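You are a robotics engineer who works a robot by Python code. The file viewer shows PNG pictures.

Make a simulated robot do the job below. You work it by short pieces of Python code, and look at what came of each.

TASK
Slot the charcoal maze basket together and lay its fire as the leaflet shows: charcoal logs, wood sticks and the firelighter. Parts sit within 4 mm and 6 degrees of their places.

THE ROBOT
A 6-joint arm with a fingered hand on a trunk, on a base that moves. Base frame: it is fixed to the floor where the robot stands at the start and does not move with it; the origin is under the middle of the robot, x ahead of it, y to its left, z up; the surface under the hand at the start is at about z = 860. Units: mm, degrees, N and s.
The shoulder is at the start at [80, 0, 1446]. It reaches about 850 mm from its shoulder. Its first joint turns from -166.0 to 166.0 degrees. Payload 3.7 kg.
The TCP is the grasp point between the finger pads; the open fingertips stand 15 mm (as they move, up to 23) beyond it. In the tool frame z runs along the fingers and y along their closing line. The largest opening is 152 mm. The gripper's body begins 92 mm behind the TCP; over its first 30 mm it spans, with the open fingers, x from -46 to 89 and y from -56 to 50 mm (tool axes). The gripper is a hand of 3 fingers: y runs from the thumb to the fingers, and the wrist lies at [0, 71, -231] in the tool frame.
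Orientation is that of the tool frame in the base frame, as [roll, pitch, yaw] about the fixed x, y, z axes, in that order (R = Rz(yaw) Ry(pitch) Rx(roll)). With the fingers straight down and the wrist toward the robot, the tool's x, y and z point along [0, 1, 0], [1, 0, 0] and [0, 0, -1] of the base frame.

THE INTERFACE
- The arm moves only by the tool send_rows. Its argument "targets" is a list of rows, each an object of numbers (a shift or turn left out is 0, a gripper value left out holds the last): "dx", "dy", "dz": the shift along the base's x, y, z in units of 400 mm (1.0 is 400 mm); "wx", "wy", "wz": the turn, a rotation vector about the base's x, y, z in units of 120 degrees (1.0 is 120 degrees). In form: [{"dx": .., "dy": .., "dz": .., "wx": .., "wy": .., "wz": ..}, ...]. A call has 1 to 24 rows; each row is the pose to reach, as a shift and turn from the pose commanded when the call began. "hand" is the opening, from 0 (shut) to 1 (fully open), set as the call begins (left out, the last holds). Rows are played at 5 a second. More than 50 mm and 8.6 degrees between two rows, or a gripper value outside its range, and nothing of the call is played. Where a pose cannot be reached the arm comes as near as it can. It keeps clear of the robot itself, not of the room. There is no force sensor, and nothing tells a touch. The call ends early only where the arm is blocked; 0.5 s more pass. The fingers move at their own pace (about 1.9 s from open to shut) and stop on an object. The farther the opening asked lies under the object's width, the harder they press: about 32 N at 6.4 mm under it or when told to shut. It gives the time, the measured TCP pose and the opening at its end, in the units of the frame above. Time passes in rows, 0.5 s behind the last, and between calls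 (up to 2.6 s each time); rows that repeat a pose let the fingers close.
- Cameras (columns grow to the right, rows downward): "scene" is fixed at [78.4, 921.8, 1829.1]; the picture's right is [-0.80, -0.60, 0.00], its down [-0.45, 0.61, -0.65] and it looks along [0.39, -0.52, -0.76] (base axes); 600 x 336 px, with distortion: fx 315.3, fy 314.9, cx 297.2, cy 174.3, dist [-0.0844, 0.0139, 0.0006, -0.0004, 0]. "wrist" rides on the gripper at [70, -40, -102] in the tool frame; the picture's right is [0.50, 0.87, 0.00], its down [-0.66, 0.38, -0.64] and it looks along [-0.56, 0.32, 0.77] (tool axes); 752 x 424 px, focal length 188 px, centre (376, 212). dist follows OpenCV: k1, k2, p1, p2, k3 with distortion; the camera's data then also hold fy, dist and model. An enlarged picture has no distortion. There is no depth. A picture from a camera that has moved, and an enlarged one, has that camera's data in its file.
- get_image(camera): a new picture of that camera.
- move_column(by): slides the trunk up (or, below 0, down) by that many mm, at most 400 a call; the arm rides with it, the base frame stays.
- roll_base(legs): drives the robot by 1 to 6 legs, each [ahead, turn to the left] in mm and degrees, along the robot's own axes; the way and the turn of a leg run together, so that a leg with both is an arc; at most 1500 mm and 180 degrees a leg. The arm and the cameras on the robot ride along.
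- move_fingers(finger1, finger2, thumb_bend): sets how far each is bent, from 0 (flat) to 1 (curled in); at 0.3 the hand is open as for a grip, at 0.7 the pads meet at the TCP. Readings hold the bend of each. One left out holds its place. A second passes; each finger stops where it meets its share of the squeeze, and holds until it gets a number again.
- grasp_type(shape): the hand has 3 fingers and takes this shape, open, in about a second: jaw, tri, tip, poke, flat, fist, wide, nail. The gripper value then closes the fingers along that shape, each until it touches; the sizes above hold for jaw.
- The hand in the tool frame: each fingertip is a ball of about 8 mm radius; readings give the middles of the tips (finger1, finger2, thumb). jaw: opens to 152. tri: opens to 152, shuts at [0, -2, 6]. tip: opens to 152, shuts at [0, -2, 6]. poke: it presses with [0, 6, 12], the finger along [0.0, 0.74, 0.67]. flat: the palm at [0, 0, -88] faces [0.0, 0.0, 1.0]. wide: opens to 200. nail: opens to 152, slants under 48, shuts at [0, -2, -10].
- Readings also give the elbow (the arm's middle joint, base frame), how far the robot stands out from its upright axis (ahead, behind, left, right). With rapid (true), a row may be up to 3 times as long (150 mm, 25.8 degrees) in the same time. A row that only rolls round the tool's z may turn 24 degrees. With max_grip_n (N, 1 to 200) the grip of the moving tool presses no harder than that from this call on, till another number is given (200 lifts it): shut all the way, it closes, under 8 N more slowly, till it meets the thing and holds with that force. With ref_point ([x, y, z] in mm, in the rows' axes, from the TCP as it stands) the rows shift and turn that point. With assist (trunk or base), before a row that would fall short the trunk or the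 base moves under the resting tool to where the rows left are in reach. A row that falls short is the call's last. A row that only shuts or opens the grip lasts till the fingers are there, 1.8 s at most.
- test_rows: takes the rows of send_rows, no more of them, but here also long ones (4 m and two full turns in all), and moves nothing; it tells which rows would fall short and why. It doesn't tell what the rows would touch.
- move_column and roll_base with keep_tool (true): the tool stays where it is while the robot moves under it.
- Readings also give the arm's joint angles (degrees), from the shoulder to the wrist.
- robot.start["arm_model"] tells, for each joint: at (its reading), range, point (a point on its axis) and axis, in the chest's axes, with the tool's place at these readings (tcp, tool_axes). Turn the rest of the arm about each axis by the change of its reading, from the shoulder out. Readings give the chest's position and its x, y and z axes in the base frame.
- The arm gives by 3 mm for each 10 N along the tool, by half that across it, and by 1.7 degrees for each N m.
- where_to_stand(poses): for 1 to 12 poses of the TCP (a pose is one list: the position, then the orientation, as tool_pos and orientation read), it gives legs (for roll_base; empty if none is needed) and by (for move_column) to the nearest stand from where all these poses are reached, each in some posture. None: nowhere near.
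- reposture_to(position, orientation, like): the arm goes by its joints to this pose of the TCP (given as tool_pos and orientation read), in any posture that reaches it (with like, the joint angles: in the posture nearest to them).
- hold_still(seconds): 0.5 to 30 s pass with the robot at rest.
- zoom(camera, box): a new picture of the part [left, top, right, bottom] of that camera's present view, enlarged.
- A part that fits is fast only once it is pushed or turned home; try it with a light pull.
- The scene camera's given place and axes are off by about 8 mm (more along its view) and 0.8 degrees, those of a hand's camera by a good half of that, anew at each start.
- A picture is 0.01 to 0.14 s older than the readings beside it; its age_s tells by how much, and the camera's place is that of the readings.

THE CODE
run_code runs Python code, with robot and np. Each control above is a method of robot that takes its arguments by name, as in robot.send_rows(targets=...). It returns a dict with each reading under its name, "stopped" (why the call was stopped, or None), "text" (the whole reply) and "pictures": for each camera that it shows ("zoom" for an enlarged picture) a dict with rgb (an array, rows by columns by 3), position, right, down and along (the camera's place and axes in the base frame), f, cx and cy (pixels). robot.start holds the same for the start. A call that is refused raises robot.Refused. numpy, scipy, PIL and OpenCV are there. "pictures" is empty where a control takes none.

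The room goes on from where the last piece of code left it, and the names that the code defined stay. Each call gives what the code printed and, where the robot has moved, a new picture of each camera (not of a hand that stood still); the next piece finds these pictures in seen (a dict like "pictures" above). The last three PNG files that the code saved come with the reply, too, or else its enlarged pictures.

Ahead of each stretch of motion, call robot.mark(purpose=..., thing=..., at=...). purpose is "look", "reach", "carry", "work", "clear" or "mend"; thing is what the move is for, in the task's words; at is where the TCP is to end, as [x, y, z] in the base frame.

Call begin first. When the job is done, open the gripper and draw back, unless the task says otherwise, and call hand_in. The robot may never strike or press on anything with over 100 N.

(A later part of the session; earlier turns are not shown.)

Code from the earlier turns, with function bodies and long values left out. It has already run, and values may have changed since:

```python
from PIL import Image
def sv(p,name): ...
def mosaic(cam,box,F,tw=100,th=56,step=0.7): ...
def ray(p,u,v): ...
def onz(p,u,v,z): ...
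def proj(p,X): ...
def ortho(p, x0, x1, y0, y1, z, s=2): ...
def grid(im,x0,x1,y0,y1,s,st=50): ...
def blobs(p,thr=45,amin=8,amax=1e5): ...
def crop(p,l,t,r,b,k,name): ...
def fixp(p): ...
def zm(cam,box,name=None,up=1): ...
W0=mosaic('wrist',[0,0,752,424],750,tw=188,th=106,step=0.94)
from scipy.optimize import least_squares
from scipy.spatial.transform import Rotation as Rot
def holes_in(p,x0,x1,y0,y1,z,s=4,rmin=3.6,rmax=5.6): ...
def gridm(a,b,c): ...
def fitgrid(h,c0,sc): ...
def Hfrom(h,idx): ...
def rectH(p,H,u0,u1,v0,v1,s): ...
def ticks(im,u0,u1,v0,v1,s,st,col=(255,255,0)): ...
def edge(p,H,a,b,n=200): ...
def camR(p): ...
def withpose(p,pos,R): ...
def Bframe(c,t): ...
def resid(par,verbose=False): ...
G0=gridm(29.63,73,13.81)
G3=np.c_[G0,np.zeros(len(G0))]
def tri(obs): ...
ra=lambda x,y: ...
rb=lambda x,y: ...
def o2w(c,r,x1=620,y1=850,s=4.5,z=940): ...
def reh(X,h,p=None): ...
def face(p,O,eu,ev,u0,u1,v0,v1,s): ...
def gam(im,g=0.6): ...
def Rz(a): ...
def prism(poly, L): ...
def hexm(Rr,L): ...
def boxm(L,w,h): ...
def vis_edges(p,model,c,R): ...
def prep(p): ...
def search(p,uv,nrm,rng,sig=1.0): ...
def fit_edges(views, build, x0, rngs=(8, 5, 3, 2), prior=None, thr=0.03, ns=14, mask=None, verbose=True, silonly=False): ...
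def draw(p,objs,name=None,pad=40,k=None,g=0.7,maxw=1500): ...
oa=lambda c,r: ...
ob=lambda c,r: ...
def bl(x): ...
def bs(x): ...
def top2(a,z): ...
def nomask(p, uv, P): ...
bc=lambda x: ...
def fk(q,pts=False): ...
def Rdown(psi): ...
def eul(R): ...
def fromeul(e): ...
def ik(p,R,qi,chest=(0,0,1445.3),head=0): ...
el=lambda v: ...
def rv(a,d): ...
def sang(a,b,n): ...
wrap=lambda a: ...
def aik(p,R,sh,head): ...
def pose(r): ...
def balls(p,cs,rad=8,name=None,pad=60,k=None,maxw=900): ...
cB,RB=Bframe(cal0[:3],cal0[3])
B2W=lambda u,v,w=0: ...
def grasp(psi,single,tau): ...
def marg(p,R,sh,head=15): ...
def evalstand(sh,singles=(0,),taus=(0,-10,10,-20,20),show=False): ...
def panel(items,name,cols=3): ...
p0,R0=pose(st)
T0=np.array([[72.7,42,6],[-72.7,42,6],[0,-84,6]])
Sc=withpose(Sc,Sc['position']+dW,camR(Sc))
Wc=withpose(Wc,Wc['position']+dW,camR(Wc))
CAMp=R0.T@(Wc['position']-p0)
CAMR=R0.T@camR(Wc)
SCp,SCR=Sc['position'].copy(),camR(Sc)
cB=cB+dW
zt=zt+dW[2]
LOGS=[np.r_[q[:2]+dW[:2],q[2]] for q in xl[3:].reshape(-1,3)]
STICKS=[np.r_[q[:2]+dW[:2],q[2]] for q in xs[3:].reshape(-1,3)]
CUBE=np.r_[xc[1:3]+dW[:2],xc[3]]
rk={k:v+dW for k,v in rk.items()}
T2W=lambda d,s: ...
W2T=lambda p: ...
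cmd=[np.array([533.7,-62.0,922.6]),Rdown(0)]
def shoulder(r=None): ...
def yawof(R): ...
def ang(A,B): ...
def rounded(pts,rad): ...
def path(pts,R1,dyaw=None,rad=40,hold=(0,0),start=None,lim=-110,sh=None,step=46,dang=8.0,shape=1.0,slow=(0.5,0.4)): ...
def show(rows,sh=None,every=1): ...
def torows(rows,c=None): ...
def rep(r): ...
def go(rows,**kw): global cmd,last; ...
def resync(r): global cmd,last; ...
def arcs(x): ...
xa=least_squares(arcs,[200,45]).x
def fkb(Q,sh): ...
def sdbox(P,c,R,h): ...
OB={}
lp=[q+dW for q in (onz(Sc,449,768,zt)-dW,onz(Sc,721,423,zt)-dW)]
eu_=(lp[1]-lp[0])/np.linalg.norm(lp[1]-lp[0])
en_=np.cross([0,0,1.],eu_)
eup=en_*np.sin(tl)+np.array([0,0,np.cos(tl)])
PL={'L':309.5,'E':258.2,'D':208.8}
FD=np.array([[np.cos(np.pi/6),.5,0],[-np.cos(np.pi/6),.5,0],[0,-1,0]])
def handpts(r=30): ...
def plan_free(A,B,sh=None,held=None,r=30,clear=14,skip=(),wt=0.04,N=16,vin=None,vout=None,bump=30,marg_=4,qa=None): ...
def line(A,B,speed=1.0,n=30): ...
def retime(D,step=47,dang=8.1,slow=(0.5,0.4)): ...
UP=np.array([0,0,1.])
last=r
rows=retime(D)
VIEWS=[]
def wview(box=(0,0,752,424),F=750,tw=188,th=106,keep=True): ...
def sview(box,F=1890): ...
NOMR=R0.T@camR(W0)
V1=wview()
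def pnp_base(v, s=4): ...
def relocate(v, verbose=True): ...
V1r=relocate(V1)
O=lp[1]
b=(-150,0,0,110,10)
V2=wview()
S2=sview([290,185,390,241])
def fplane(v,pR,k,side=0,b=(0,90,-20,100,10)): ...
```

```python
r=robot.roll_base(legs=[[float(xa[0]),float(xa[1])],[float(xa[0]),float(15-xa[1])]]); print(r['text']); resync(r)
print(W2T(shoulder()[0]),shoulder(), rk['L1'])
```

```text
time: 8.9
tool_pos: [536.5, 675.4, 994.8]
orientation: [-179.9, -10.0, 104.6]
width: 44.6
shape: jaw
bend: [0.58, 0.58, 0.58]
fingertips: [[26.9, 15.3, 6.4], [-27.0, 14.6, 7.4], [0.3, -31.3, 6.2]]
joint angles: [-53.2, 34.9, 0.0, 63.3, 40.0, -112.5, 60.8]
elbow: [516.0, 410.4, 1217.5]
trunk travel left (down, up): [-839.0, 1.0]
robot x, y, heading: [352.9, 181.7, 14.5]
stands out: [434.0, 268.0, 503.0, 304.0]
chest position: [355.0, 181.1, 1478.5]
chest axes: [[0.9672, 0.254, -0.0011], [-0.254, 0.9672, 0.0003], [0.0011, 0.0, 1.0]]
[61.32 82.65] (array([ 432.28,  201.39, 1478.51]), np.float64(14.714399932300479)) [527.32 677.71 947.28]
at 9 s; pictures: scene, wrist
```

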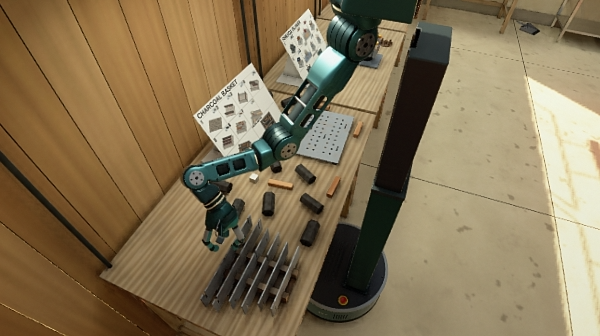

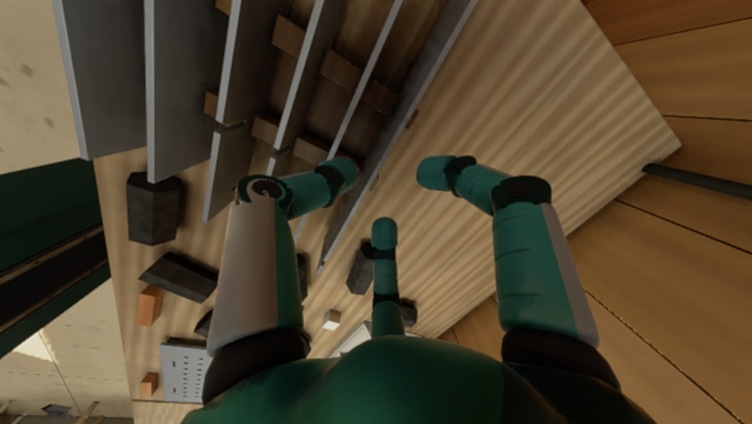

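```python
V3=wview(); S3=sview([190,150,330,325])
def plate_poly(kind,H=68,tab=9):
    w=2.5;c=2.0;ch=4
    def top(x): return [(x+w+c,0),(x+w,-ch),(x+w,-H/2),(x-w,-H/2),(x-w,-ch),(x-w-c,0)]
    def bot(x): return [(x-w-c,-H),(x-w,-H+ch),(x-w,-H/2),(x+w,-H/2),(x+w,-H+ch),(x+w+c,-H)]
    def tb(x): return [(x-15,-H),(x-15,-H-tab),(x+15,-H-tab),(x+15,-H)]
    L=PL[kind]/2
    if kind=='L': return [(-L,0),(-L,-H)]+tb(-79)+tb(79)+[(L,-H),(L,0)]+top(135.3)+top(-135.3)
    if kind=='E': return [(-L,0),(-L,-H)]+bot(-109.5)+bot(109.5)+[(L,-H),(L,0)]+top(36.5)
    if kind=='D': return [(-L,0),(-L,-H)]+bot(-84.9)+tb(70.1)+[(L,-H),(L,0)]
def platem(kind,H=68,t=4,tab=9,minlen=6,sc=1):
    P=np.array(plate_poly(kind,H,tab))*[sc,1]; n=len(P); V=np.array([[x,s*t/2,z] for s in(-1,1) for x,z in P]); E=[]
    for i in range(n):
        j=(i+1)%n; d=P[j]-P[i]
        if np.linalg.norm(d)<minlen: continue
        m=np.array([d[1],0,-d[0]]); m/=np.linalg.norm(m)
        E.append((i,j,np.array([0,-1.,0]),m)); E.append((n+i,n+j,np.array([0,1.,0]),m))
    for i in range(n):
        if abs(P[i,0])>PL[kind]/2*sc-.1 and P[i,1]==0: E.append((i,n+i,np.array([0,0,1.]),np.array([np.sign(P[i,0]),0,0])))
    return V,E
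def hit_box(o,P,box,shrink=0.3):
    c,R,h=box; h=h-shrink; a=(o-c)@R; b=(P-c)@R; d=b-a; d=np.where(np.abs(d)<1e-9,1e-9,d)
    t1=(-h-a)/d;t2=(h-a)/d; tn=np.minimum(t1,t2).max(1); tf=np.maximum(t1,t2).min(1)
    return (tn<tf)&(tn<1-1.0/np.linalg.norm(d,axis=1))&(tf>0)
def finger_joints(tips):
    out=[]
    for k,t in enumerate(np.array(tips)):
        r=t@FD[k]; f=(84-r)/53
        dip=(80.4+f*((40 if k==2 else 46.6)-80.4),-16.8+f*(1.3 if k==2 else 5.5)); pip=(68.9+f*-10.7,-49.2+f*6)
        out.append([t]+[FD[k]*a+[0,0,b] for a,b in(dip,pip,(38.5,-92.4))])
    return np.array(out)
def handmask(v,P,pad=2.0):
    if 'tool' not in v: return np.ones(len(P),bool)
    pt,Rt=v['tool']; o=CAMp; Pl=(P-v['position'])@camR(v)@CAMR.T+o
    J=finger_joints(v['read']['fingertips'] if 'read' in v else T0); d=Pl-o; L=np.linalg.norm(d,axis=1); d=d/L[:,None]; ok=np.ones(len(P),bool)
    S=[(a+(b-a)*t,11) for F in J for a,b in zip(F[:-1],F[1:]) for t in np.linspace(0,1,9)]
    for c,rr in S:
        t=np.clip((c-o)@d.T,0,L); ok&=np.linalg.norm(o+d*t[:,None]-c,axis=1)>rr+pad
    uv=proj(v,P); ok&=(uv[:,1]-v['cy'])/v['f']<0.62
    return ok
def mkmask(boxes,extra=None):
    def m(p,uv,P):
        ok=handmask(p,P)&nomask(p,uv,P)
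        for b in (boxes() if callable(boxes) else boxes): ok&=~hit_box(p['position'],P,b)
        if extra: ok&=extra(p,uv,P)
        return ok
    return m
def mv(v,x):
    w=withpose(v,v['position']+x[:3],Rot.from_rotvec(np.radians(x[3:6])).as_matrix()@camR(v)); return w
PK=['L1','L2','E1','E2','D1','D2']
objs=[(platem(k[0]),np.r_[rk[k][:2],947.3],Rz(-75)) for k in PK]+[(hexm(22.6,85),np.r_[q[:2],zt+19.6],Rz(q[2])) for q in LOGS[:7]]
draw(V3,objs,'a.png',maxw=1900)
```

```text
at 9 s; pictures: a.png
```

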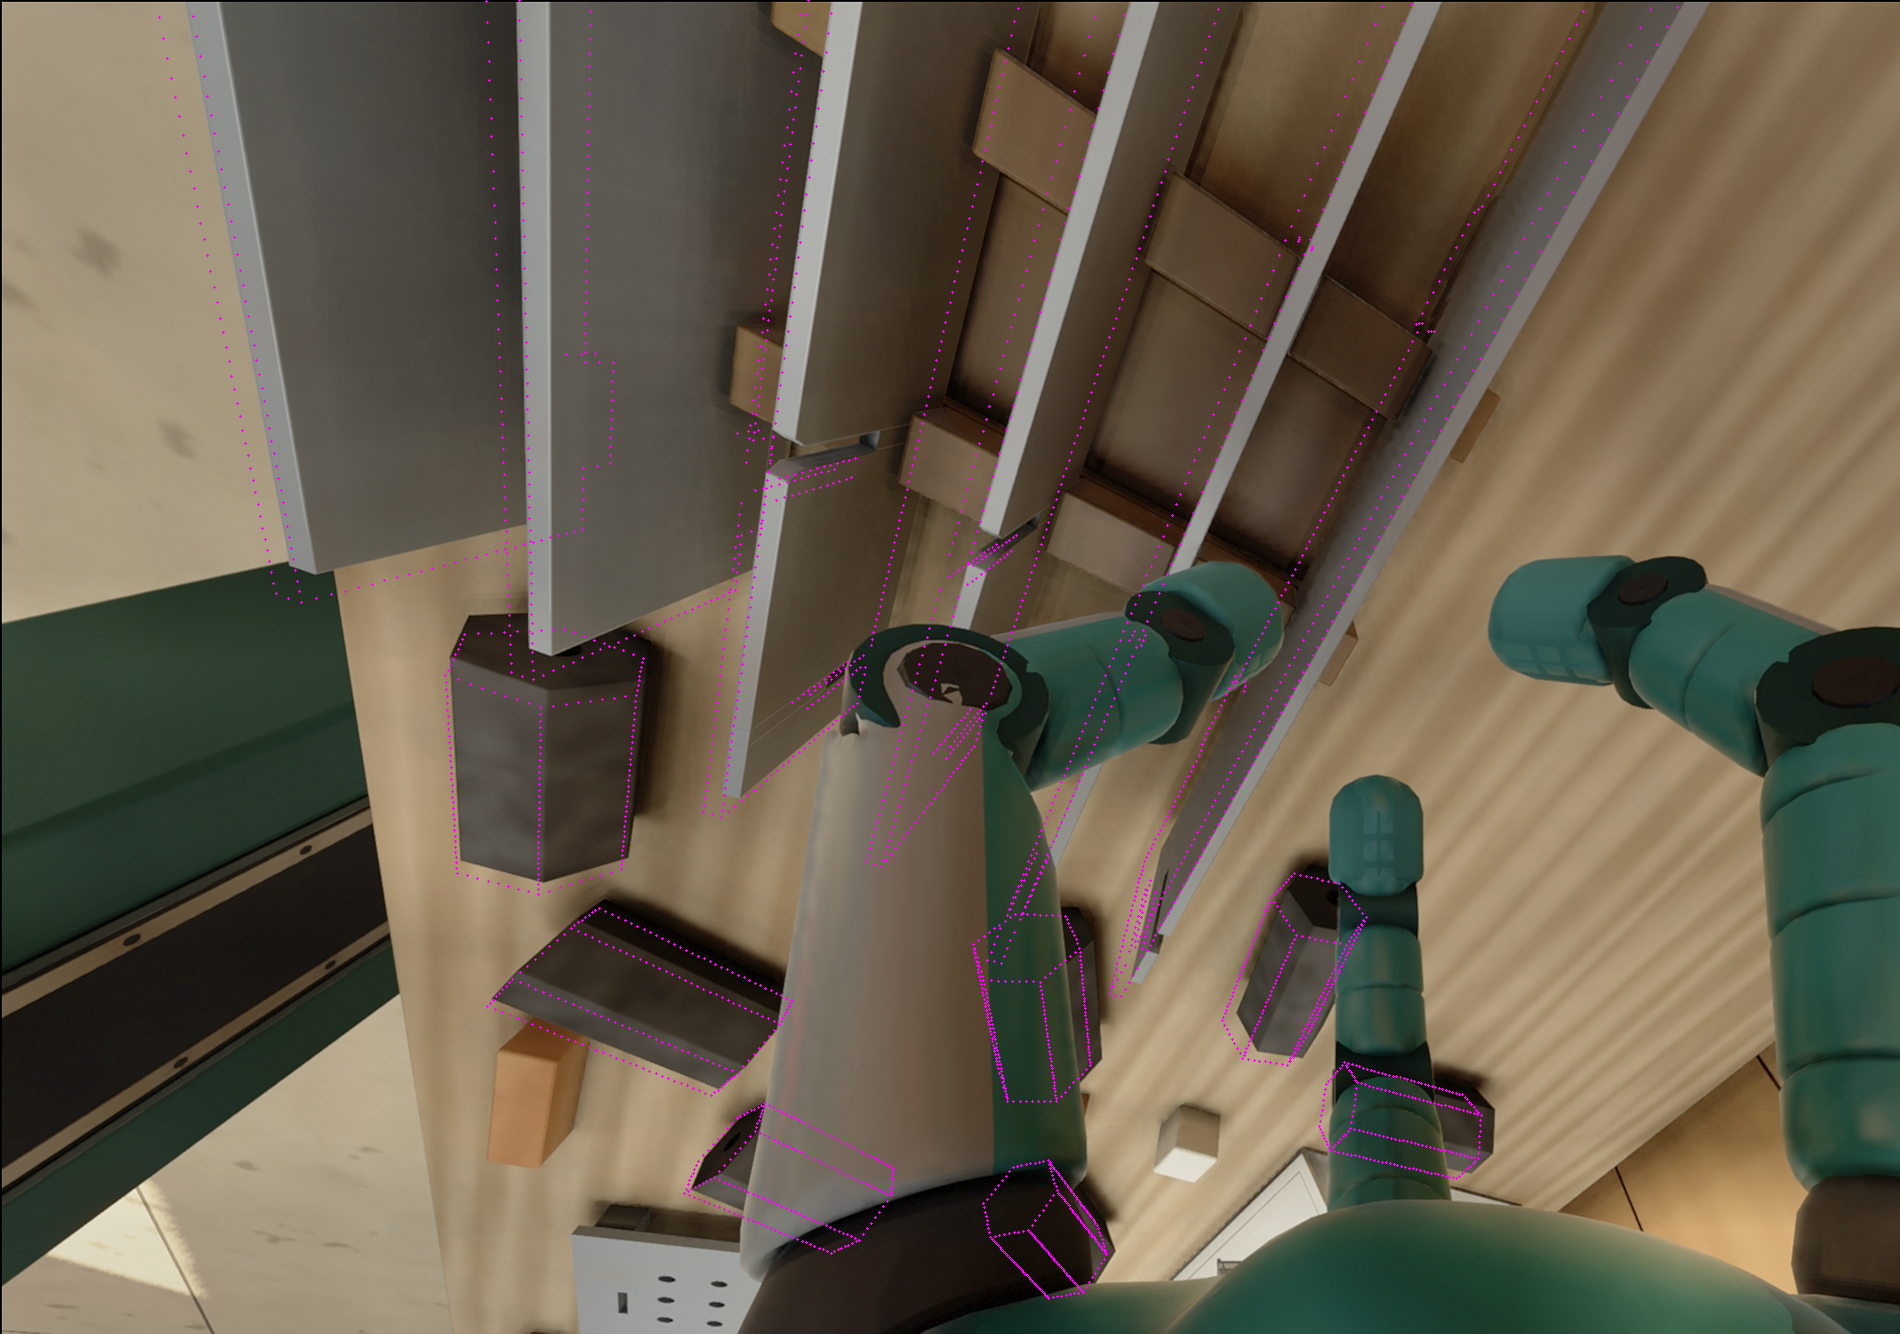

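```python
def fit2(build,x0,rngs=(8,5,3,2),prior=None,thr=0.03,ns=14,mask=None,verbose=True,wv=None,ret=False,sig=1.0):
    x=np.array(x0,float)
    for rng in rngs:
        obs=[]; views,objs=build(x)
        for vi,p in enumerate(views):
            Hh,Ww=p['rgb'].shape[:2]; rg=rng[vi] if np.ndim(rng) else rng
            if 'lg' not in p: raise RuntimeError('prep first')
            for oi,(m,c,R) in enumerate(objs):
                W=c+m[0]@R.T
                for k,i,j,sil in vis_edges(p,m,c,R):
                    n=max(3,int(ns*np.linalg.norm(W[i]-W[j])/80)); ts=np.linspace(0.5/n+0.04,0.96-0.5/n,n)
                    P=W[i]+ts[:,None]*(W[j]-W[i]); fr=((P-p['position'])@p['along'])>15
                    if fr.sum()<3: continue
                    P=P[fr];ts=ts[fr];n=len(P); uv=proj(p,P); d=uv[-1]-uv[0]
                    if np.linalg.norm(d)<4: continue
                    d/=np.linalg.norm(d); nr=np.tile([-d[1],d[0]],(n,1))
                    ok=(uv[:,0]>rg+6)&(uv[:,1]>rg+6)&(uv[:,0]<Ww-rg-6)&(uv[:,1]<Hh-rg-6)
                    if mask is not None and ok.any(): ok&=mask(p,uv,P)
                    if not ok.any(): continue
                    off,g=search(p,uv,nr,rg,sig); ok&=g>thr
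                    if ok.any(): obs.append((vi,oi,i,j,ts[ok],(uv+off[:,None]*nr)[ok],nr[ok]))
        def f(x):
            views,objs=build(x); Ws=[c+m[0]@R.T for m,c,R in objs]; r=[]
            for vi,oi,i,j,ts,q,nr in obs:
                W=Ws[oi]; r.append(((proj(views[vi],W[i]+ts[:,None]*(W[j]-W[i]))-q)*nr).sum(1)*(wv[vi] if wv else 1))
            return np.concatenate(r)
        fs_=max(0.5,np.max(rng)/5)
        def g(x):
            r=f(x); r=np.sign(r)*fs_*np.sqrt(np.log1p((r/fs_)**2)); return np.r_[r,prior(x)] if prior else r
        r=least_squares(g,x,max_nfev=30); x=r.x
    e=f(x)
    if verbose:
        try: sd=np.sqrt(np.diag(np.linalg.inv(r.jac.T@r.jac)))*0.5
        except Exception: sd=None
        print('n',len(e),'med',np.median(np.abs(e)).round(2),'inl',(np.abs(e)<1).mean().round(2),'sd',sd if verbose>1 else '')
    return (x,obs) if ret else x
for v in(V2,V3,S3,Sc): prep(v)
kk=0.9
for k,uv in(('D2',(303,570)),('D1',(541,652)),('E2',(733,797)),('L1',(1138,981))):
    X=onz(V3,uv[0]/kk,uv[1]/kk,947.3); print(k,X-(np.r_[rk[k][:2],947.3]+Rz(-75)@[PL[k[0]]/2,0,0]))
def pbox(k,c,R,H=68): return (c+R@[0,0,-H/2],R,np.array([PL[k[0]]/2,2,H/2]))
def b3(x):
    H,t,tab,sc,ztop=x[6:11]; o=[]
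    for i,k in enumerate(PK):
        q=x[11+3*i:14+3*i]; o.append((platem(k[0],H,t,tab,sc=sc),np.r_[rk[k][:2]+q[:2],ztop],Rz(-75+q[2])))
    o+=[(hexm(22.65,85),np.r_[q[:2],zt+19.6],Rz(q[2])) for q in LOGS[:7]]
    return [mv(V3,x),S3],o
boxes=[pbox(k,np.r_[rk[k][:2],947.3],Rz(-75)) for k in PK]+[(np.r_[T2W(178,518+s_),zt+18],Rz(15),np.array([125,14,19.])) for s_ in(-41,41)]+[(np.r_[q[:2],zt+19.6],Rz(q[2]),np.array([42,11,19.])) for q in LOGS[:7]]
x0=np.r_[-4.3,-5,0,0,0,0,68,4,9,1,947.3,np.zeros(18)]
x3=fit2(b3,x0,rngs=[(12,2),(8,2),(5,2),(3,2),(2,1.5)],mask=mkmask(boxes),prior=lambda x:np.r_[x[:3]/10,x[3:6],x[11:]/2,x[8]-9],verbose=2)
print(x3[:6],x3[6:9],x3[9].round(4),x3[10]); print(x3[11:].reshape(-1,3))
vs,o=b3(x3); draw(vs[0],o,'a.png',maxw=1900)
```

```text
D2 [0.91 9.01 0.  ]
D1 [1.17 9.2  0.  ]
E2 [1.55 9.09 0.  ]
L1 [ 1.46 10.3   0.  ]
n 2039 med 0.22 inl 0.91 sd [0.08 0.11 0.1  0.02 0.02 0.01 0.09 0.01 0.19 0.   0.09 0.05 0.05 0.01 0.05 0.05 0.01 0.05 0.06 0.02 0.04 0.06 0.01 0.04 0.07 0.02 0.04 0.07 0.02]
[-5.   -4.77  1.99  0.15 -0.1  -0.02] [68.98  3.92  8.94] 0.9965 950.3338908907699
[[-1.86  0.69 -0.1 ]
 [-1.87  0.73 -0.06]
 [-1.59  0.85 -0.07]
 [-1.62  0.83 -0.06]
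 [-1.35  1.11 -0.04]
 [-1.11  1.   -0.  ]]
at 9 s; pictures: a.png
```

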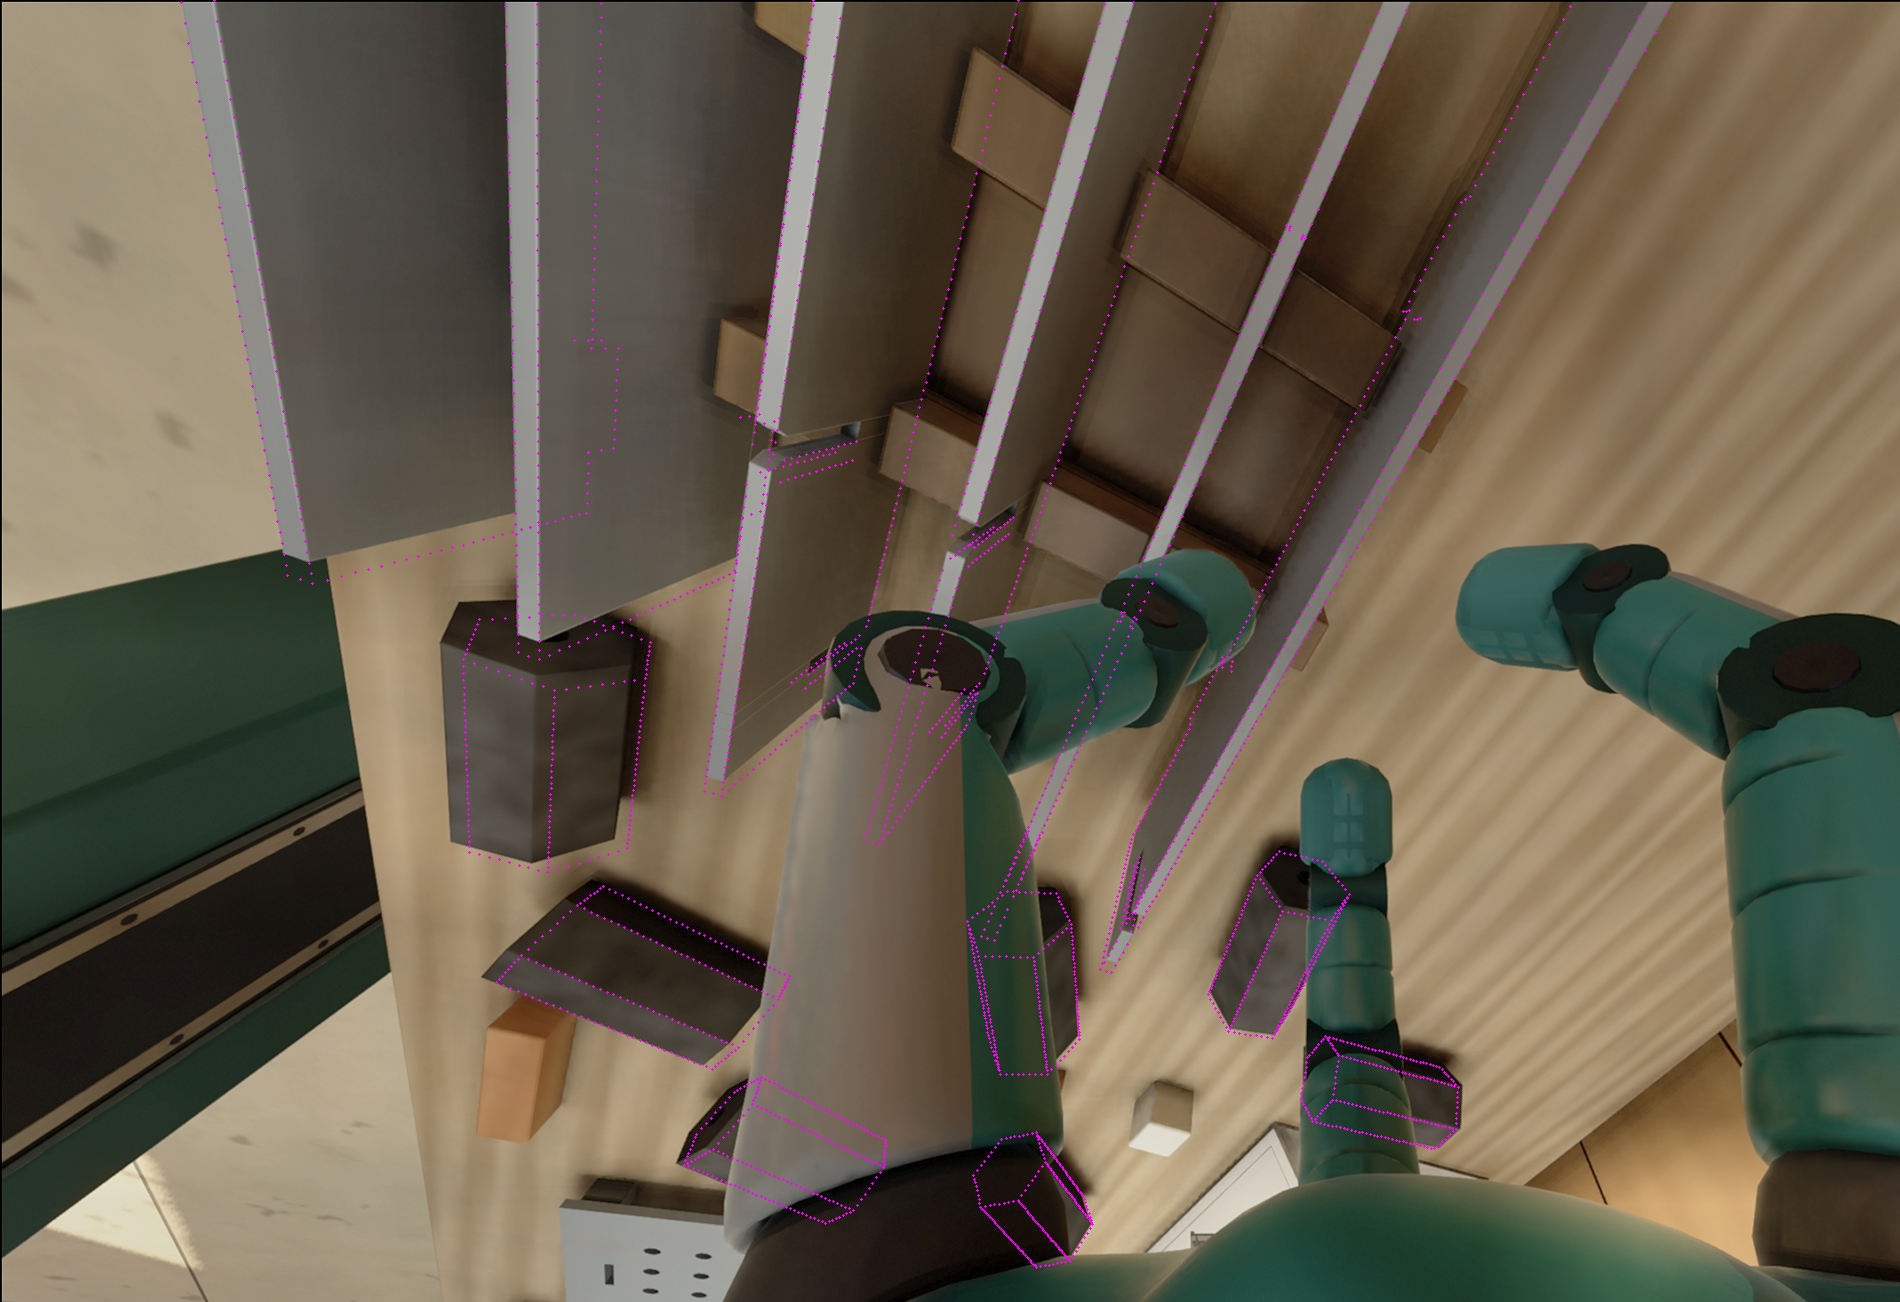

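```python
x0=np.r_[-1.2,-9.2,0,0,0,0,68,4,9,1,947.3,np.zeros(18)]
x3=fit2(b3,x0,rngs=[(12,2),(8,2),(5,2),(3,2),(2,1.5)],mask=mkmask(boxes),prior=lambda x:np.r_[x[:3]/10,x[3:6],x[11:]/2,x[8]-9],verbose=1)
print(x3[:6],x3[6:9],x3[9].round(4),x3[10]); print(x3[11:].reshape(-1,3))
vs,o3=b3(x3); draw(vs[0],o3,'a.png',maxw=1500); V3r=vs[0]
x2=fit2(lambda x:([mv(V2,x)],o3),np.r_[-1,-6,0,0,0,0],rngs=[14,10,6,4,3,2],mask=mkmask(boxes),prior=lambda x:np.r_[x[:3]/10,x[3:6]],verbose=2); print(x2)
V2r=mv(V2,x2); draw(V2r,o3,'b.png',maxw=1500)
```

```text
n 1759 med 0.18 inl 0.94 sd 
[ -1.72 -10.32  -2.1    0.    -0.18   0.08] [69.48  3.77  9.  ] 1.0029 945.2399310946582
[[ 0.69 -0.63 -0.05]
 [ 0.54 -0.74 -0.04]
 [ 0.58 -0.67 -0.07]
 [ 0.33 -0.76 -0.06]
 [ 0.36 -0.45 -0.05]
 [ 0.3  -0.55 -0.02]]
n 552 med 0.25 inl 0.87 sd [0.03 0.05 0.04 0.01 0.01 0.01]
[ 2.46 -7.67 -1.35  0.    0.02  0.06]
at 9 s; pictures: a.png, b.png
```

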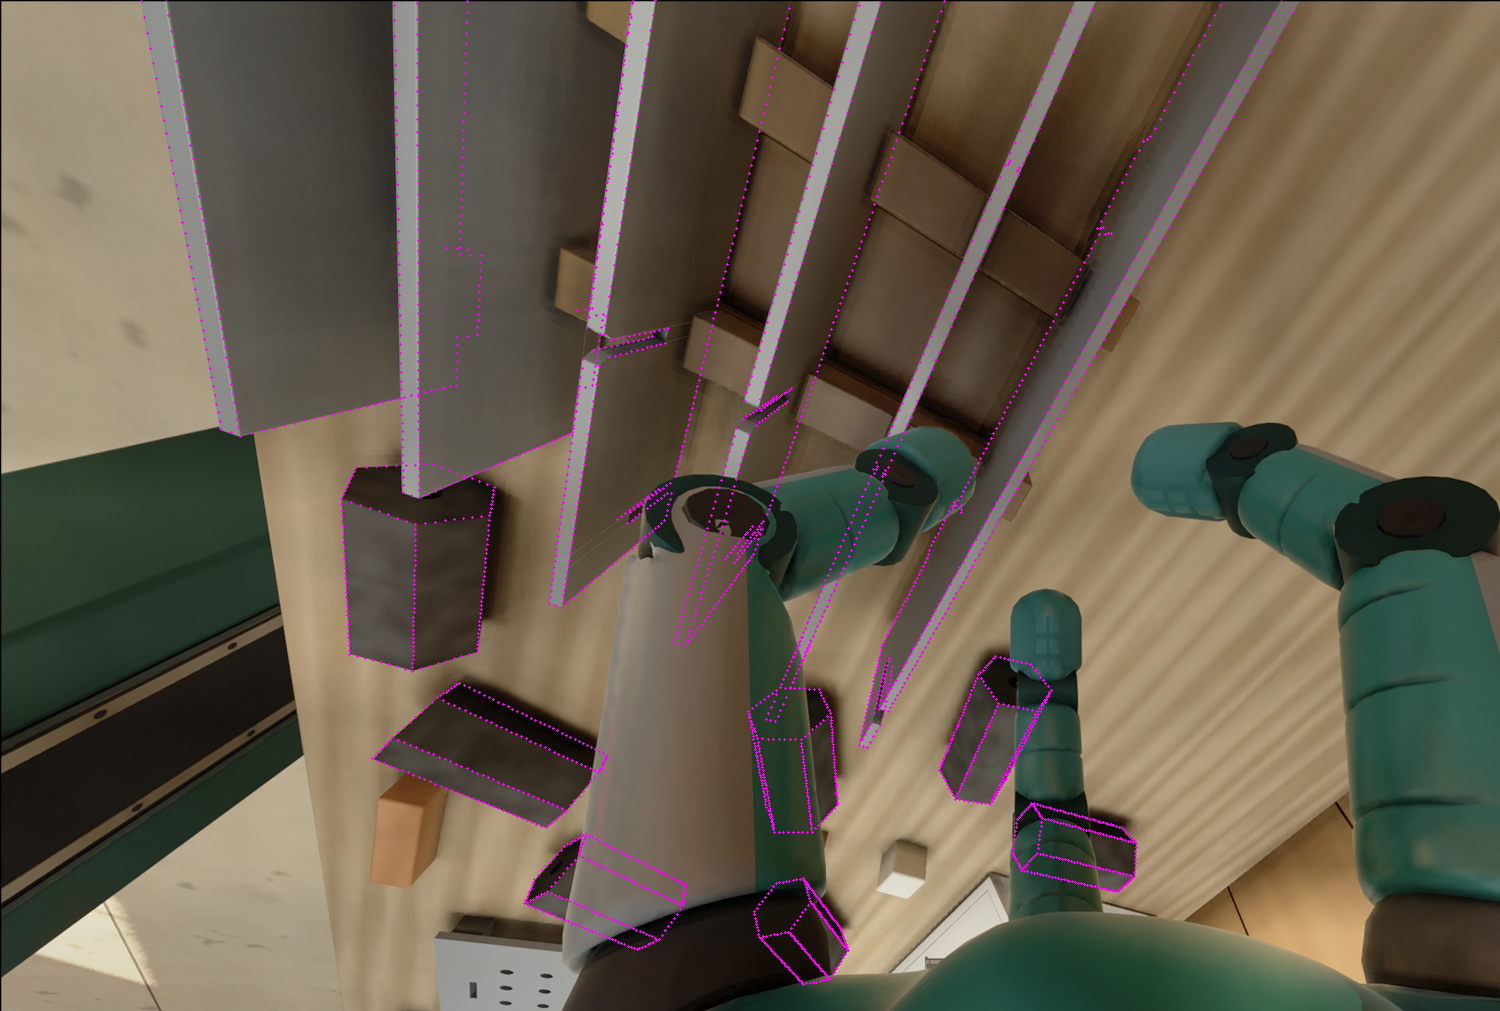

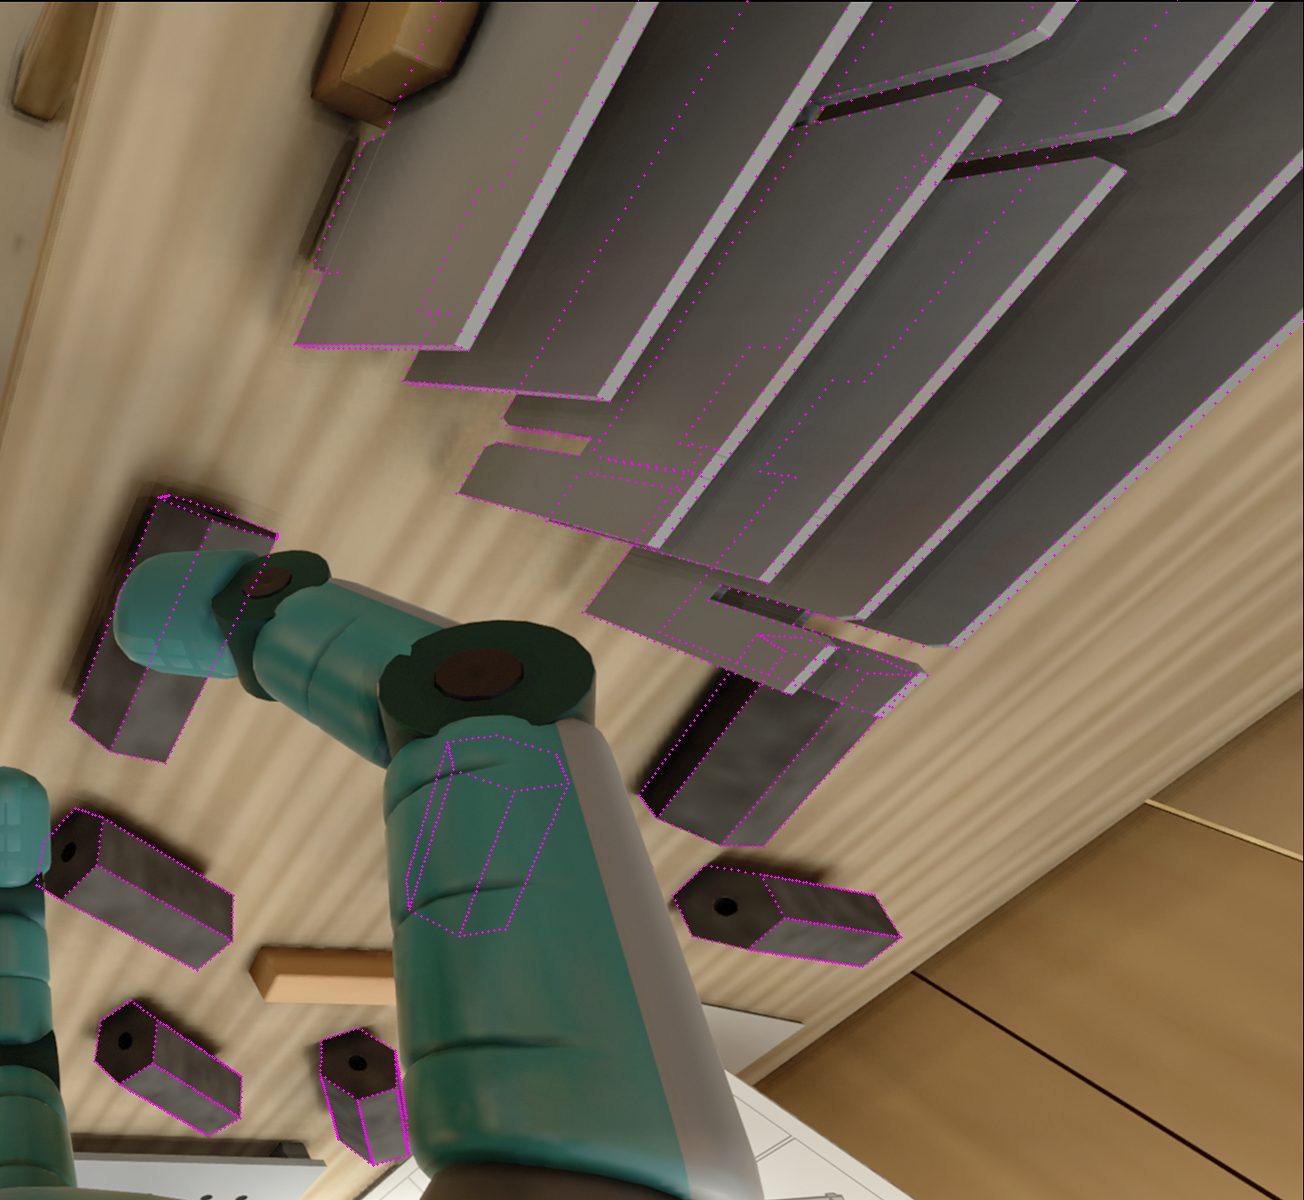

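```python
sc=74/73; o_=Wc['position'].copy(); scl=lambda X:o_+(np.asarray(X)-o_)*sc
G0=G0*sc; G3=G3*sc; cB=scl(cB); SCp=scl(SCp); ztn=scl([0,0,zt])[2]
PLP={k:(scl(o3[i][1]),o3[i][2]) for i,k in enumerate(PK)}
LOGP=[(scl([q[0],q[1],zt+19.65]),Rz(q[2])) for q in LOGS]; STP=[(scl([q[0],q[1],zt+10.9]),Rz(q[2])) for q in STICKS]; CUP=(scl([CUBE[0],CUBE[1],zt+13.6]),Rz(CUBE[2]))
lp=[scl(q) for q in lp]; zt=ztn
HE=[(v['tool'],(scl(w['position']),camR(w))) for v,w in((Wc,Wc),(V1,V1r),(V2,V2r),(V3,V3r))]
CAMp=np.array([62.36,-44.0,-102.9]); CAM0=CAMp.copy(); CAMR0=CAMR.copy()
def recal(apply=True,sp=0.4,sr=0.08):
    global cB,RB,SCp,SCR,PLP,LOGP,STP,CUP,lp,zt,HE,CAMp,CAMR,Sc
    c0=cB.copy()
    def f(x,verbose=False):
        Rg=Rot.from_rotvec(np.radians(x[3:6])).as_matrix(); cp=CAM0+x[6:9]; cr=Rot.from_rotvec(np.radians(x[9:12])).as_matrix()@CAMR0; r=[]
        for (pt,Rt),(pc,Rc) in HE:
            Rv_=Rg@Rc@cr.T; pv=c0+x[:3]+Rg@(pc-c0)*(1+x[12]/100)-Rv_@cp
            e=np.r_[pv-pt,np.degrees(Rot.from_matrix(Rv_@Rt.T).as_rotvec())]
            if verbose: print('   ',pt.round(0),e)
            r.append(e/[sp,sp,sp,sr,sr,sr])
        return np.r_[np.concatenate(r),x[3:5]/0.02,x[6:9]/[0.6,0.6,1],x[9:12]/0.4,x[12]/(0.5 if not apply else 1e-3)]
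    r=least_squares(f,np.zeros(13)); x=r.x; print('world',x[:6],'mount',CAM0+x[6:9],x[9:12],'scale%',x[12].round(3)); f(x,True)
    if not apply: return
    Rg=Rot.from_rotvec(np.radians(x[3:6])).as_matrix(); T=lambda X:c0+x[:3]+Rg@(X-c0); TP=lambda q:(T(q[0]),Rg@q[1])
    CAMp=CAM0+x[6:9]; CAMR=Rot.from_rotvec(np.radians(x[9:12])).as_matrix()@CAMR0
    cB,RB=TP((cB,RB)); SCp,SCR=TP((SCp,SCR)); PLP={k:TP(v) for k,v in PLP.items()}; LOGP=[TP(q) for q in LOGP]; STP=[TP(q) for q in STP]; CUP=TP(CUP); lp=[T(q) for q in lp]; zt+=x[2]
    HE=[(a,TP(b)) for a,b in HE]; Sc=withpose(Sc,SCp,SCR)
recal(False); recal()
print(cB,zt,SCp); 
for k in PLP: print(k,PLP[k][0],eul(PLP[k][1]))
PL={'L':309.5*1.0029*sc,'E':258.2*1.0029*sc,'D':208.8*1.0029*sc}; print(PL,135.3*1.0029*sc,109.5*sc,79*sc,19.7*sc)
V2n=withpose(V2,*HE[2][1]); V3n=withpose(V3,*HE[3][1])
c,R=PLP['D2']; b=(40,112,-86,-50,18); im1=ticks(gam(face(V2n,c+R@[0,2*np.sign((V2n['position']-c)@R[:,1]),0],R[:,0],UP,*b)),*b,5)
c,R=PLP['E2']; b=(0,72,-30,6,18); im2=ticks(gam(face(V2n,c+R@[0,2*np.sign((V2n['position']-c)@R[:,1]),0],R[:,0],UP,*b)),*b,5)
Image.fromarray(np.vstack([im1,im2])).save('a.png')
```

```text
world [-0.33  0.12  1.52  0.02  0.   -0.12] mount [  62.08  -43.91 -102.98] [-0.06 -0.    0.04] scale% 0.085
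    [533. -62. 923.] [-0.14 -0.11  0.03  0.02  0.06 -0.08]
    [533. -63. 955.] [ 0.09  0.12  0.64 -0.02 -0.01  0.08]
    [301. 431. 994.] [ 0.03 -0.17 -0.08  0.02  0.07 -0.01]
    [536. 675. 995.] [ 0.02  0.16 -0.59  0.01 -0.13  0.01]
world [-0.68  0.39  2.1   0.02  0.   -0.12] mount [  62.13  -44.07 -103.4 ] [-0.06 -0.    0.04] scale% 0.0
    [533. -62. 923.] [-0.18  0.1   0.07  0.02  0.06 -0.08]
    [533. -63. 955.] [ 0.05  0.32  0.65 -0.02 -0.01  0.08]
    [301. 431. 994.] [ 0.18 -0.3  -0.11  0.02  0.07 -0.01]
    [536. 675. 995.] [-0.04 -0.12 -0.61  0.01 -0.13  0.01]
[658.   -22.31 881.11] 860.6719378676923 [  71.43  923.25 1847.76]
L1 [529.34 687.02 946.49] [  0.     0.02 -75.17]
L2 [490.72 676.59 946.48] [  0.     0.02 -75.16]
E1 [451.97 666.35 946.48] [  0.     0.02 -75.19]
E2 [413.25 656.06 946.48] [  0.     0.02 -75.18]
D1 [374.48 645.95 946.48] [  0.     0.02 -75.17]
D2 [335.73 635.65 946.47] [  0.     0.02 -75.14]
{'L': 314.6495712328767, 'E': 262.49602356164377, 'D': 212.2740887671233} 137.5511695890411 111.0 80.08219178082192 19.96986301369863
at 9 s; pictures: a.png
```

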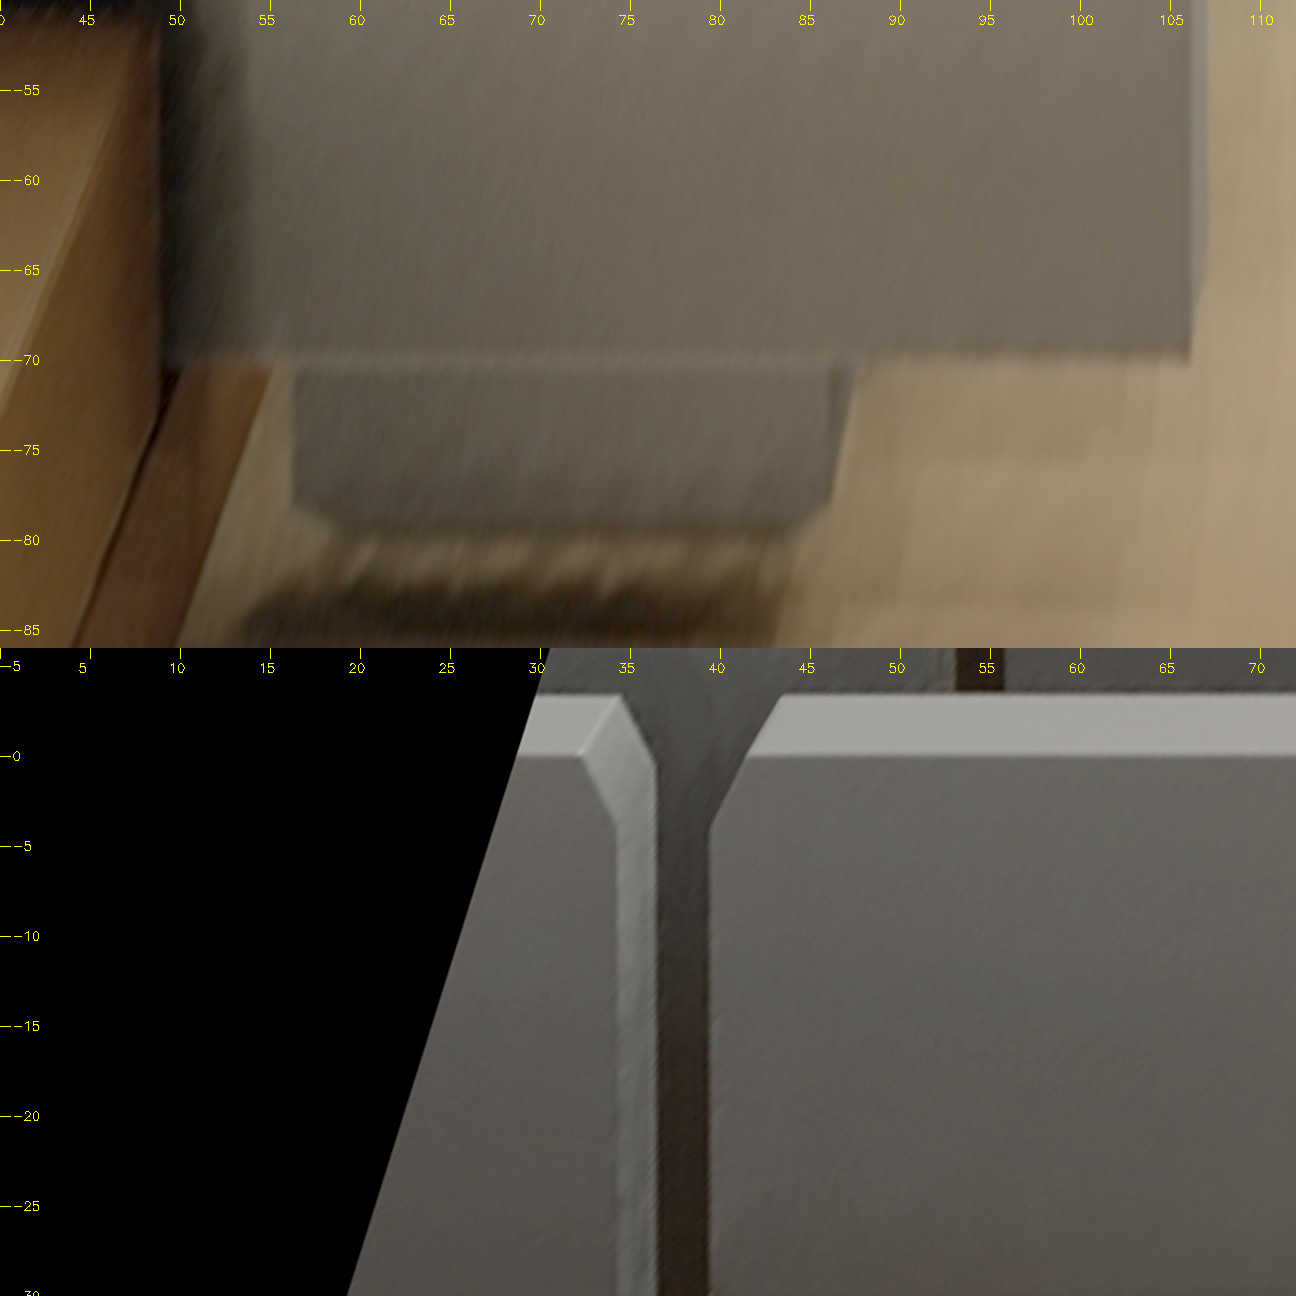

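```python
PL={'L':314.8,'E':262.2,'D':212.4}; WH=70
def plate_poly(kind,H=70,tab=8):
    w=2.5;c=2.0;ch=4
    def top(x): return [(x+w+c,0),(x+w,-ch),(x+w,-H/2),(x-w,-H/2),(x-w,-ch),(x-w-c,0)]
    def bot(x): return [(x-w-c,-H),(x-w,-H+ch),(x-w,-H/2),(x+w,-H/2),(x+w,-H+ch),(x+w+c,-H)]
    def tb(x): return [(x-15,-H),(x-15,-H-tab),(x-13,-H-tab-2),(x-8,-H-tab-2),(x-3,-H-tab-2),(x+2,-H-tab-2),(x+7,-H-tab-2),(x+12.9,-H-tab-2),(x+15,-H-tab),(x+15,-H)]
    L=PL[kind]/2
    if kind=='L': return [(-L,0),(-L,-H)]+tb(-80)+tb(80)+[(L,-H),(L,0)]+top(137.5)+top(-137.5)
    if kind=='E': return [(-L,0),(-L,-H)]+bot(-111)+bot(111)+[(L,-H),(L,0)]+top(37)
    if kind=='D': return [(-L,0),(-L,-H)]+bot(-86.2)+tb(71.3)+[(L,-H),(L,0)]
PM={k:platem(k,70,4,8) for k in 'LED'}
LR,LL=23.05,86.2; LOGM=hexm(LR,LL); STM=boxm(99.3,21.7,21.7); CUM=boxm(27.5,27.5,27.5)
def pbox(k,c,R,H=70): return (c+R@[0,0,-H/2],R,np.array([PL[k[0]]/2,2,H/2]))
def setOB():
    OB['base']=(cB-[0,0,10],RB,np.array([165.2,135.2,10.]))
    for k in PLP: OB[k]=pbox(k,*PLP[k],H=80)
    OB['rack']=((PLP['E1'][0]+PLP['E2'][0])/2*[1,1,0]+[0,0,zt+18],Rz(14.8),np.array([125,53,18.]))
    for i,(c,R) in enumerate(LOGP): OB['log%d'%i]=(c,R,np.array([43.1,23,20]))
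    for i,(c,R) in enumerate(STP): OB['stick%d'%i]=(c,R,np.array([50,11,11.]))
    OB['cube']=(CUP[0],CUP[1],np.array([14,14,14.]))
    OB['leaflet']=((lp[0]+lp[1])/2+eup*152,np.stack([eu_,eup,np.cross(eu_,eup)],1),np.array([210,154,5.]))
    OB['leafstand']=((lp[0]+lp[1])/2+en_*95+[0,0,2],np.stack([eu_,en_,[0,0,1]],1),np.array([210,95,3.]))
setOB()
def plate_grasp(k,flip,tau,depth=13,yoff=-3.3,xoff=0):
    c,R=PLP[k]; psi=np.degrees(np.arctan2(R[1,1],R[0,1]))+(180 if flip else 0); Rt=grasp(psi,0,tau)
    return c+R@[xoff,0,-depth]-Rt@[0,yoff,6],Rt
G=plate_grasp('L1',False,10)
D=line(cmd,(G[0]+[0,0,28],G[1]),0.5)+line((G[0]+[0,0,28],G[1]),G,0.25)
rows=retime(D,slow=(0.25,0.12)); show(rows)
print(robot.test_rows(targets=torows(rows))['text'])
robot.mark(purpose='reach',thing='first long wall',at=G[0].tolist())
r=go(rows,hand=25/152)
V4=wview(); sv(V4,'a.png')
```

```text
0 [535. 681. 981.] T [284. 519.] yaw 15 tilt 10 (array([ -54.,   36.,   58.,   39., -109.,   58.]), 6)
1 [533. 687. 968.] T [284. 525.] yaw 15 tilt 10 (array([ -54.,   38.,   52.,   38., -106.,   56.]), 9)
2 [533. 687. 957.] T [284. 526.] yaw 15 tilt 10 (array([ -54.,   38.,   49.,   38., -103.,   54.]), 12)
3 [533. 687. 946.] T [284. 526.] yaw 15 tilt 10 (array([ -54.,   39.,   45.,   38., -101.,   52.]), 14)
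4 [533. 687. 939.] T [284. 526.] yaw 15 tilt 10 (array([-54.,  39.,  43.,  37., -99.,  51.]), 16)
every row is in reach
fingertips at the last pose, as now bent (base frame): [[540.0, 717.0, 938.0], [553.0, 666.0, 928.0], [502.0, 679.0, 933.0]]
t 10.3 pos [531.9 685.5 938.2] err [-0.9  -1.36 -1.2 ] rot [-0.1  -0.03 -0.13] w 25.0 bend [0.64, 0.64, 0.63] stop None
  tips [[18.0, 10.0, 6.1], [-16.7, 9.7, 5.8], [0.3, -20.0, 6.1]] q [-54.1, 39.2, 0.0, 42.7, 37.3, -99.2, 50.9] chest [354.1, 181.4, 1479.0]
at 10 s; pictures: scene, wrist
```

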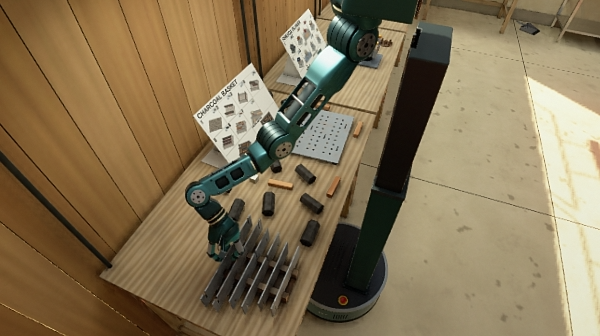

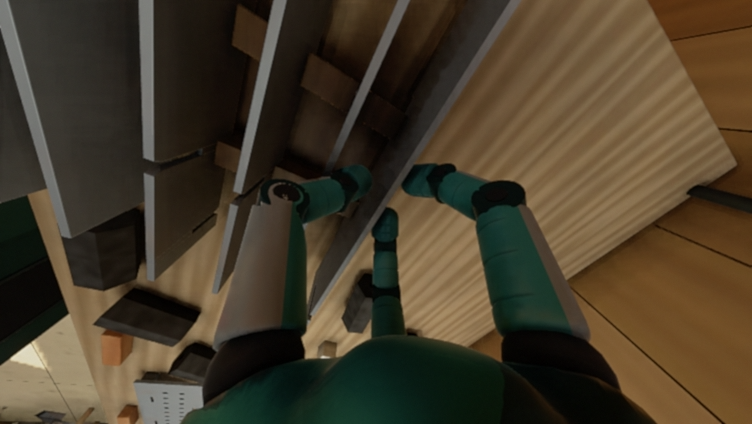

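```python
def world_objs(skip=()):
    o=[(PM[k[0]],*PLP[k]) for k in PLP if k not in skip]
    o+=[(LOGM,*q) for i,q in enumerate(LOGP) if 'log%d'%i not in skip]
    return o
def occl(skip=()):
    b=[pbox(k,*PLP[k]) for k in PLP if k not in skip]
    c,R,h=OB['rack']; b+=[(c+R@[0,s_,0],R,np.array([125,14,19.])) for s_ in(-41,41)]
    b+=[(c,R,np.array([42,11,19.5])) for i,(c,R) in enumerate(LOGP) if 'log%d'%i not in skip]
    return b
def reloc_edges(v,skip=(),rngs=(8,5,3,2),extra_boxes=(),add=True):
    prep(v); o=world_objs(skip)
    x=fit2(lambda x:([mv(v,x)],o),np.zeros(6),rngs=rngs,mask=mkmask(occl(skip)+list(extra_boxes)),prior=lambda x:np.r_[x[:3]/1,x[3:6]/0.2]); print('cam corr',x)
    w=mv(v,x)
    if add: HE.append((v['tool'],(w['position'],camR(w))))
    return w
def vtool(w): 
    Rt=camR(w)@CAMR.T; return w['position']-Rt@CAMp,Rt
V4r=reloc_edges(V4); pt,Rt=vtool(V4r); print('vision-cmd',pt-cmd[0],np.degrees(Rot.from_matrix(Rt@cmd[1].T).as_rotvec()))
c,R=PLP['L1']; print('plate pt in tool',Rt.T@(c-[0,0,13]-pt))
def grip(h,n=1,**kw):
    global last
    r=robot.send_rows(targets=[dict(dx=0.)]*n,hand=h,**kw); last=r; rep(r); return r
r=grip(0.0)
```

```text
n 534 med 0.87 inl 0.57 sd 
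cam corr [ 0.3   1.83 -0.19 -0.07 -0.03 -0.08]
vision-cmd [-0.57  0.26 -1.31] [ 0.06  0.01 -0.24]
plate pt in tool [-0.19 -2.82  4.63]
t 11.6 pos [532.7 685.7 939.3] err [-0.1  -1.16 -0.1 ] rot [-0.1  -0.03 -0.13] w 4.6 bend [0.7, 0.7, 0.68] stop None
  tips [[7.6, 5.2, 4.9], [-5.7, 4.2, 8.0], [-0.6, -12.8, 5.1]] q [-54.1, 39.2, 0.0, 42.8, 37.3, -99.3, 51.0] chest [354.3, 181.1, 1479.0]
at 12 s; pictures: scene, wrist
```

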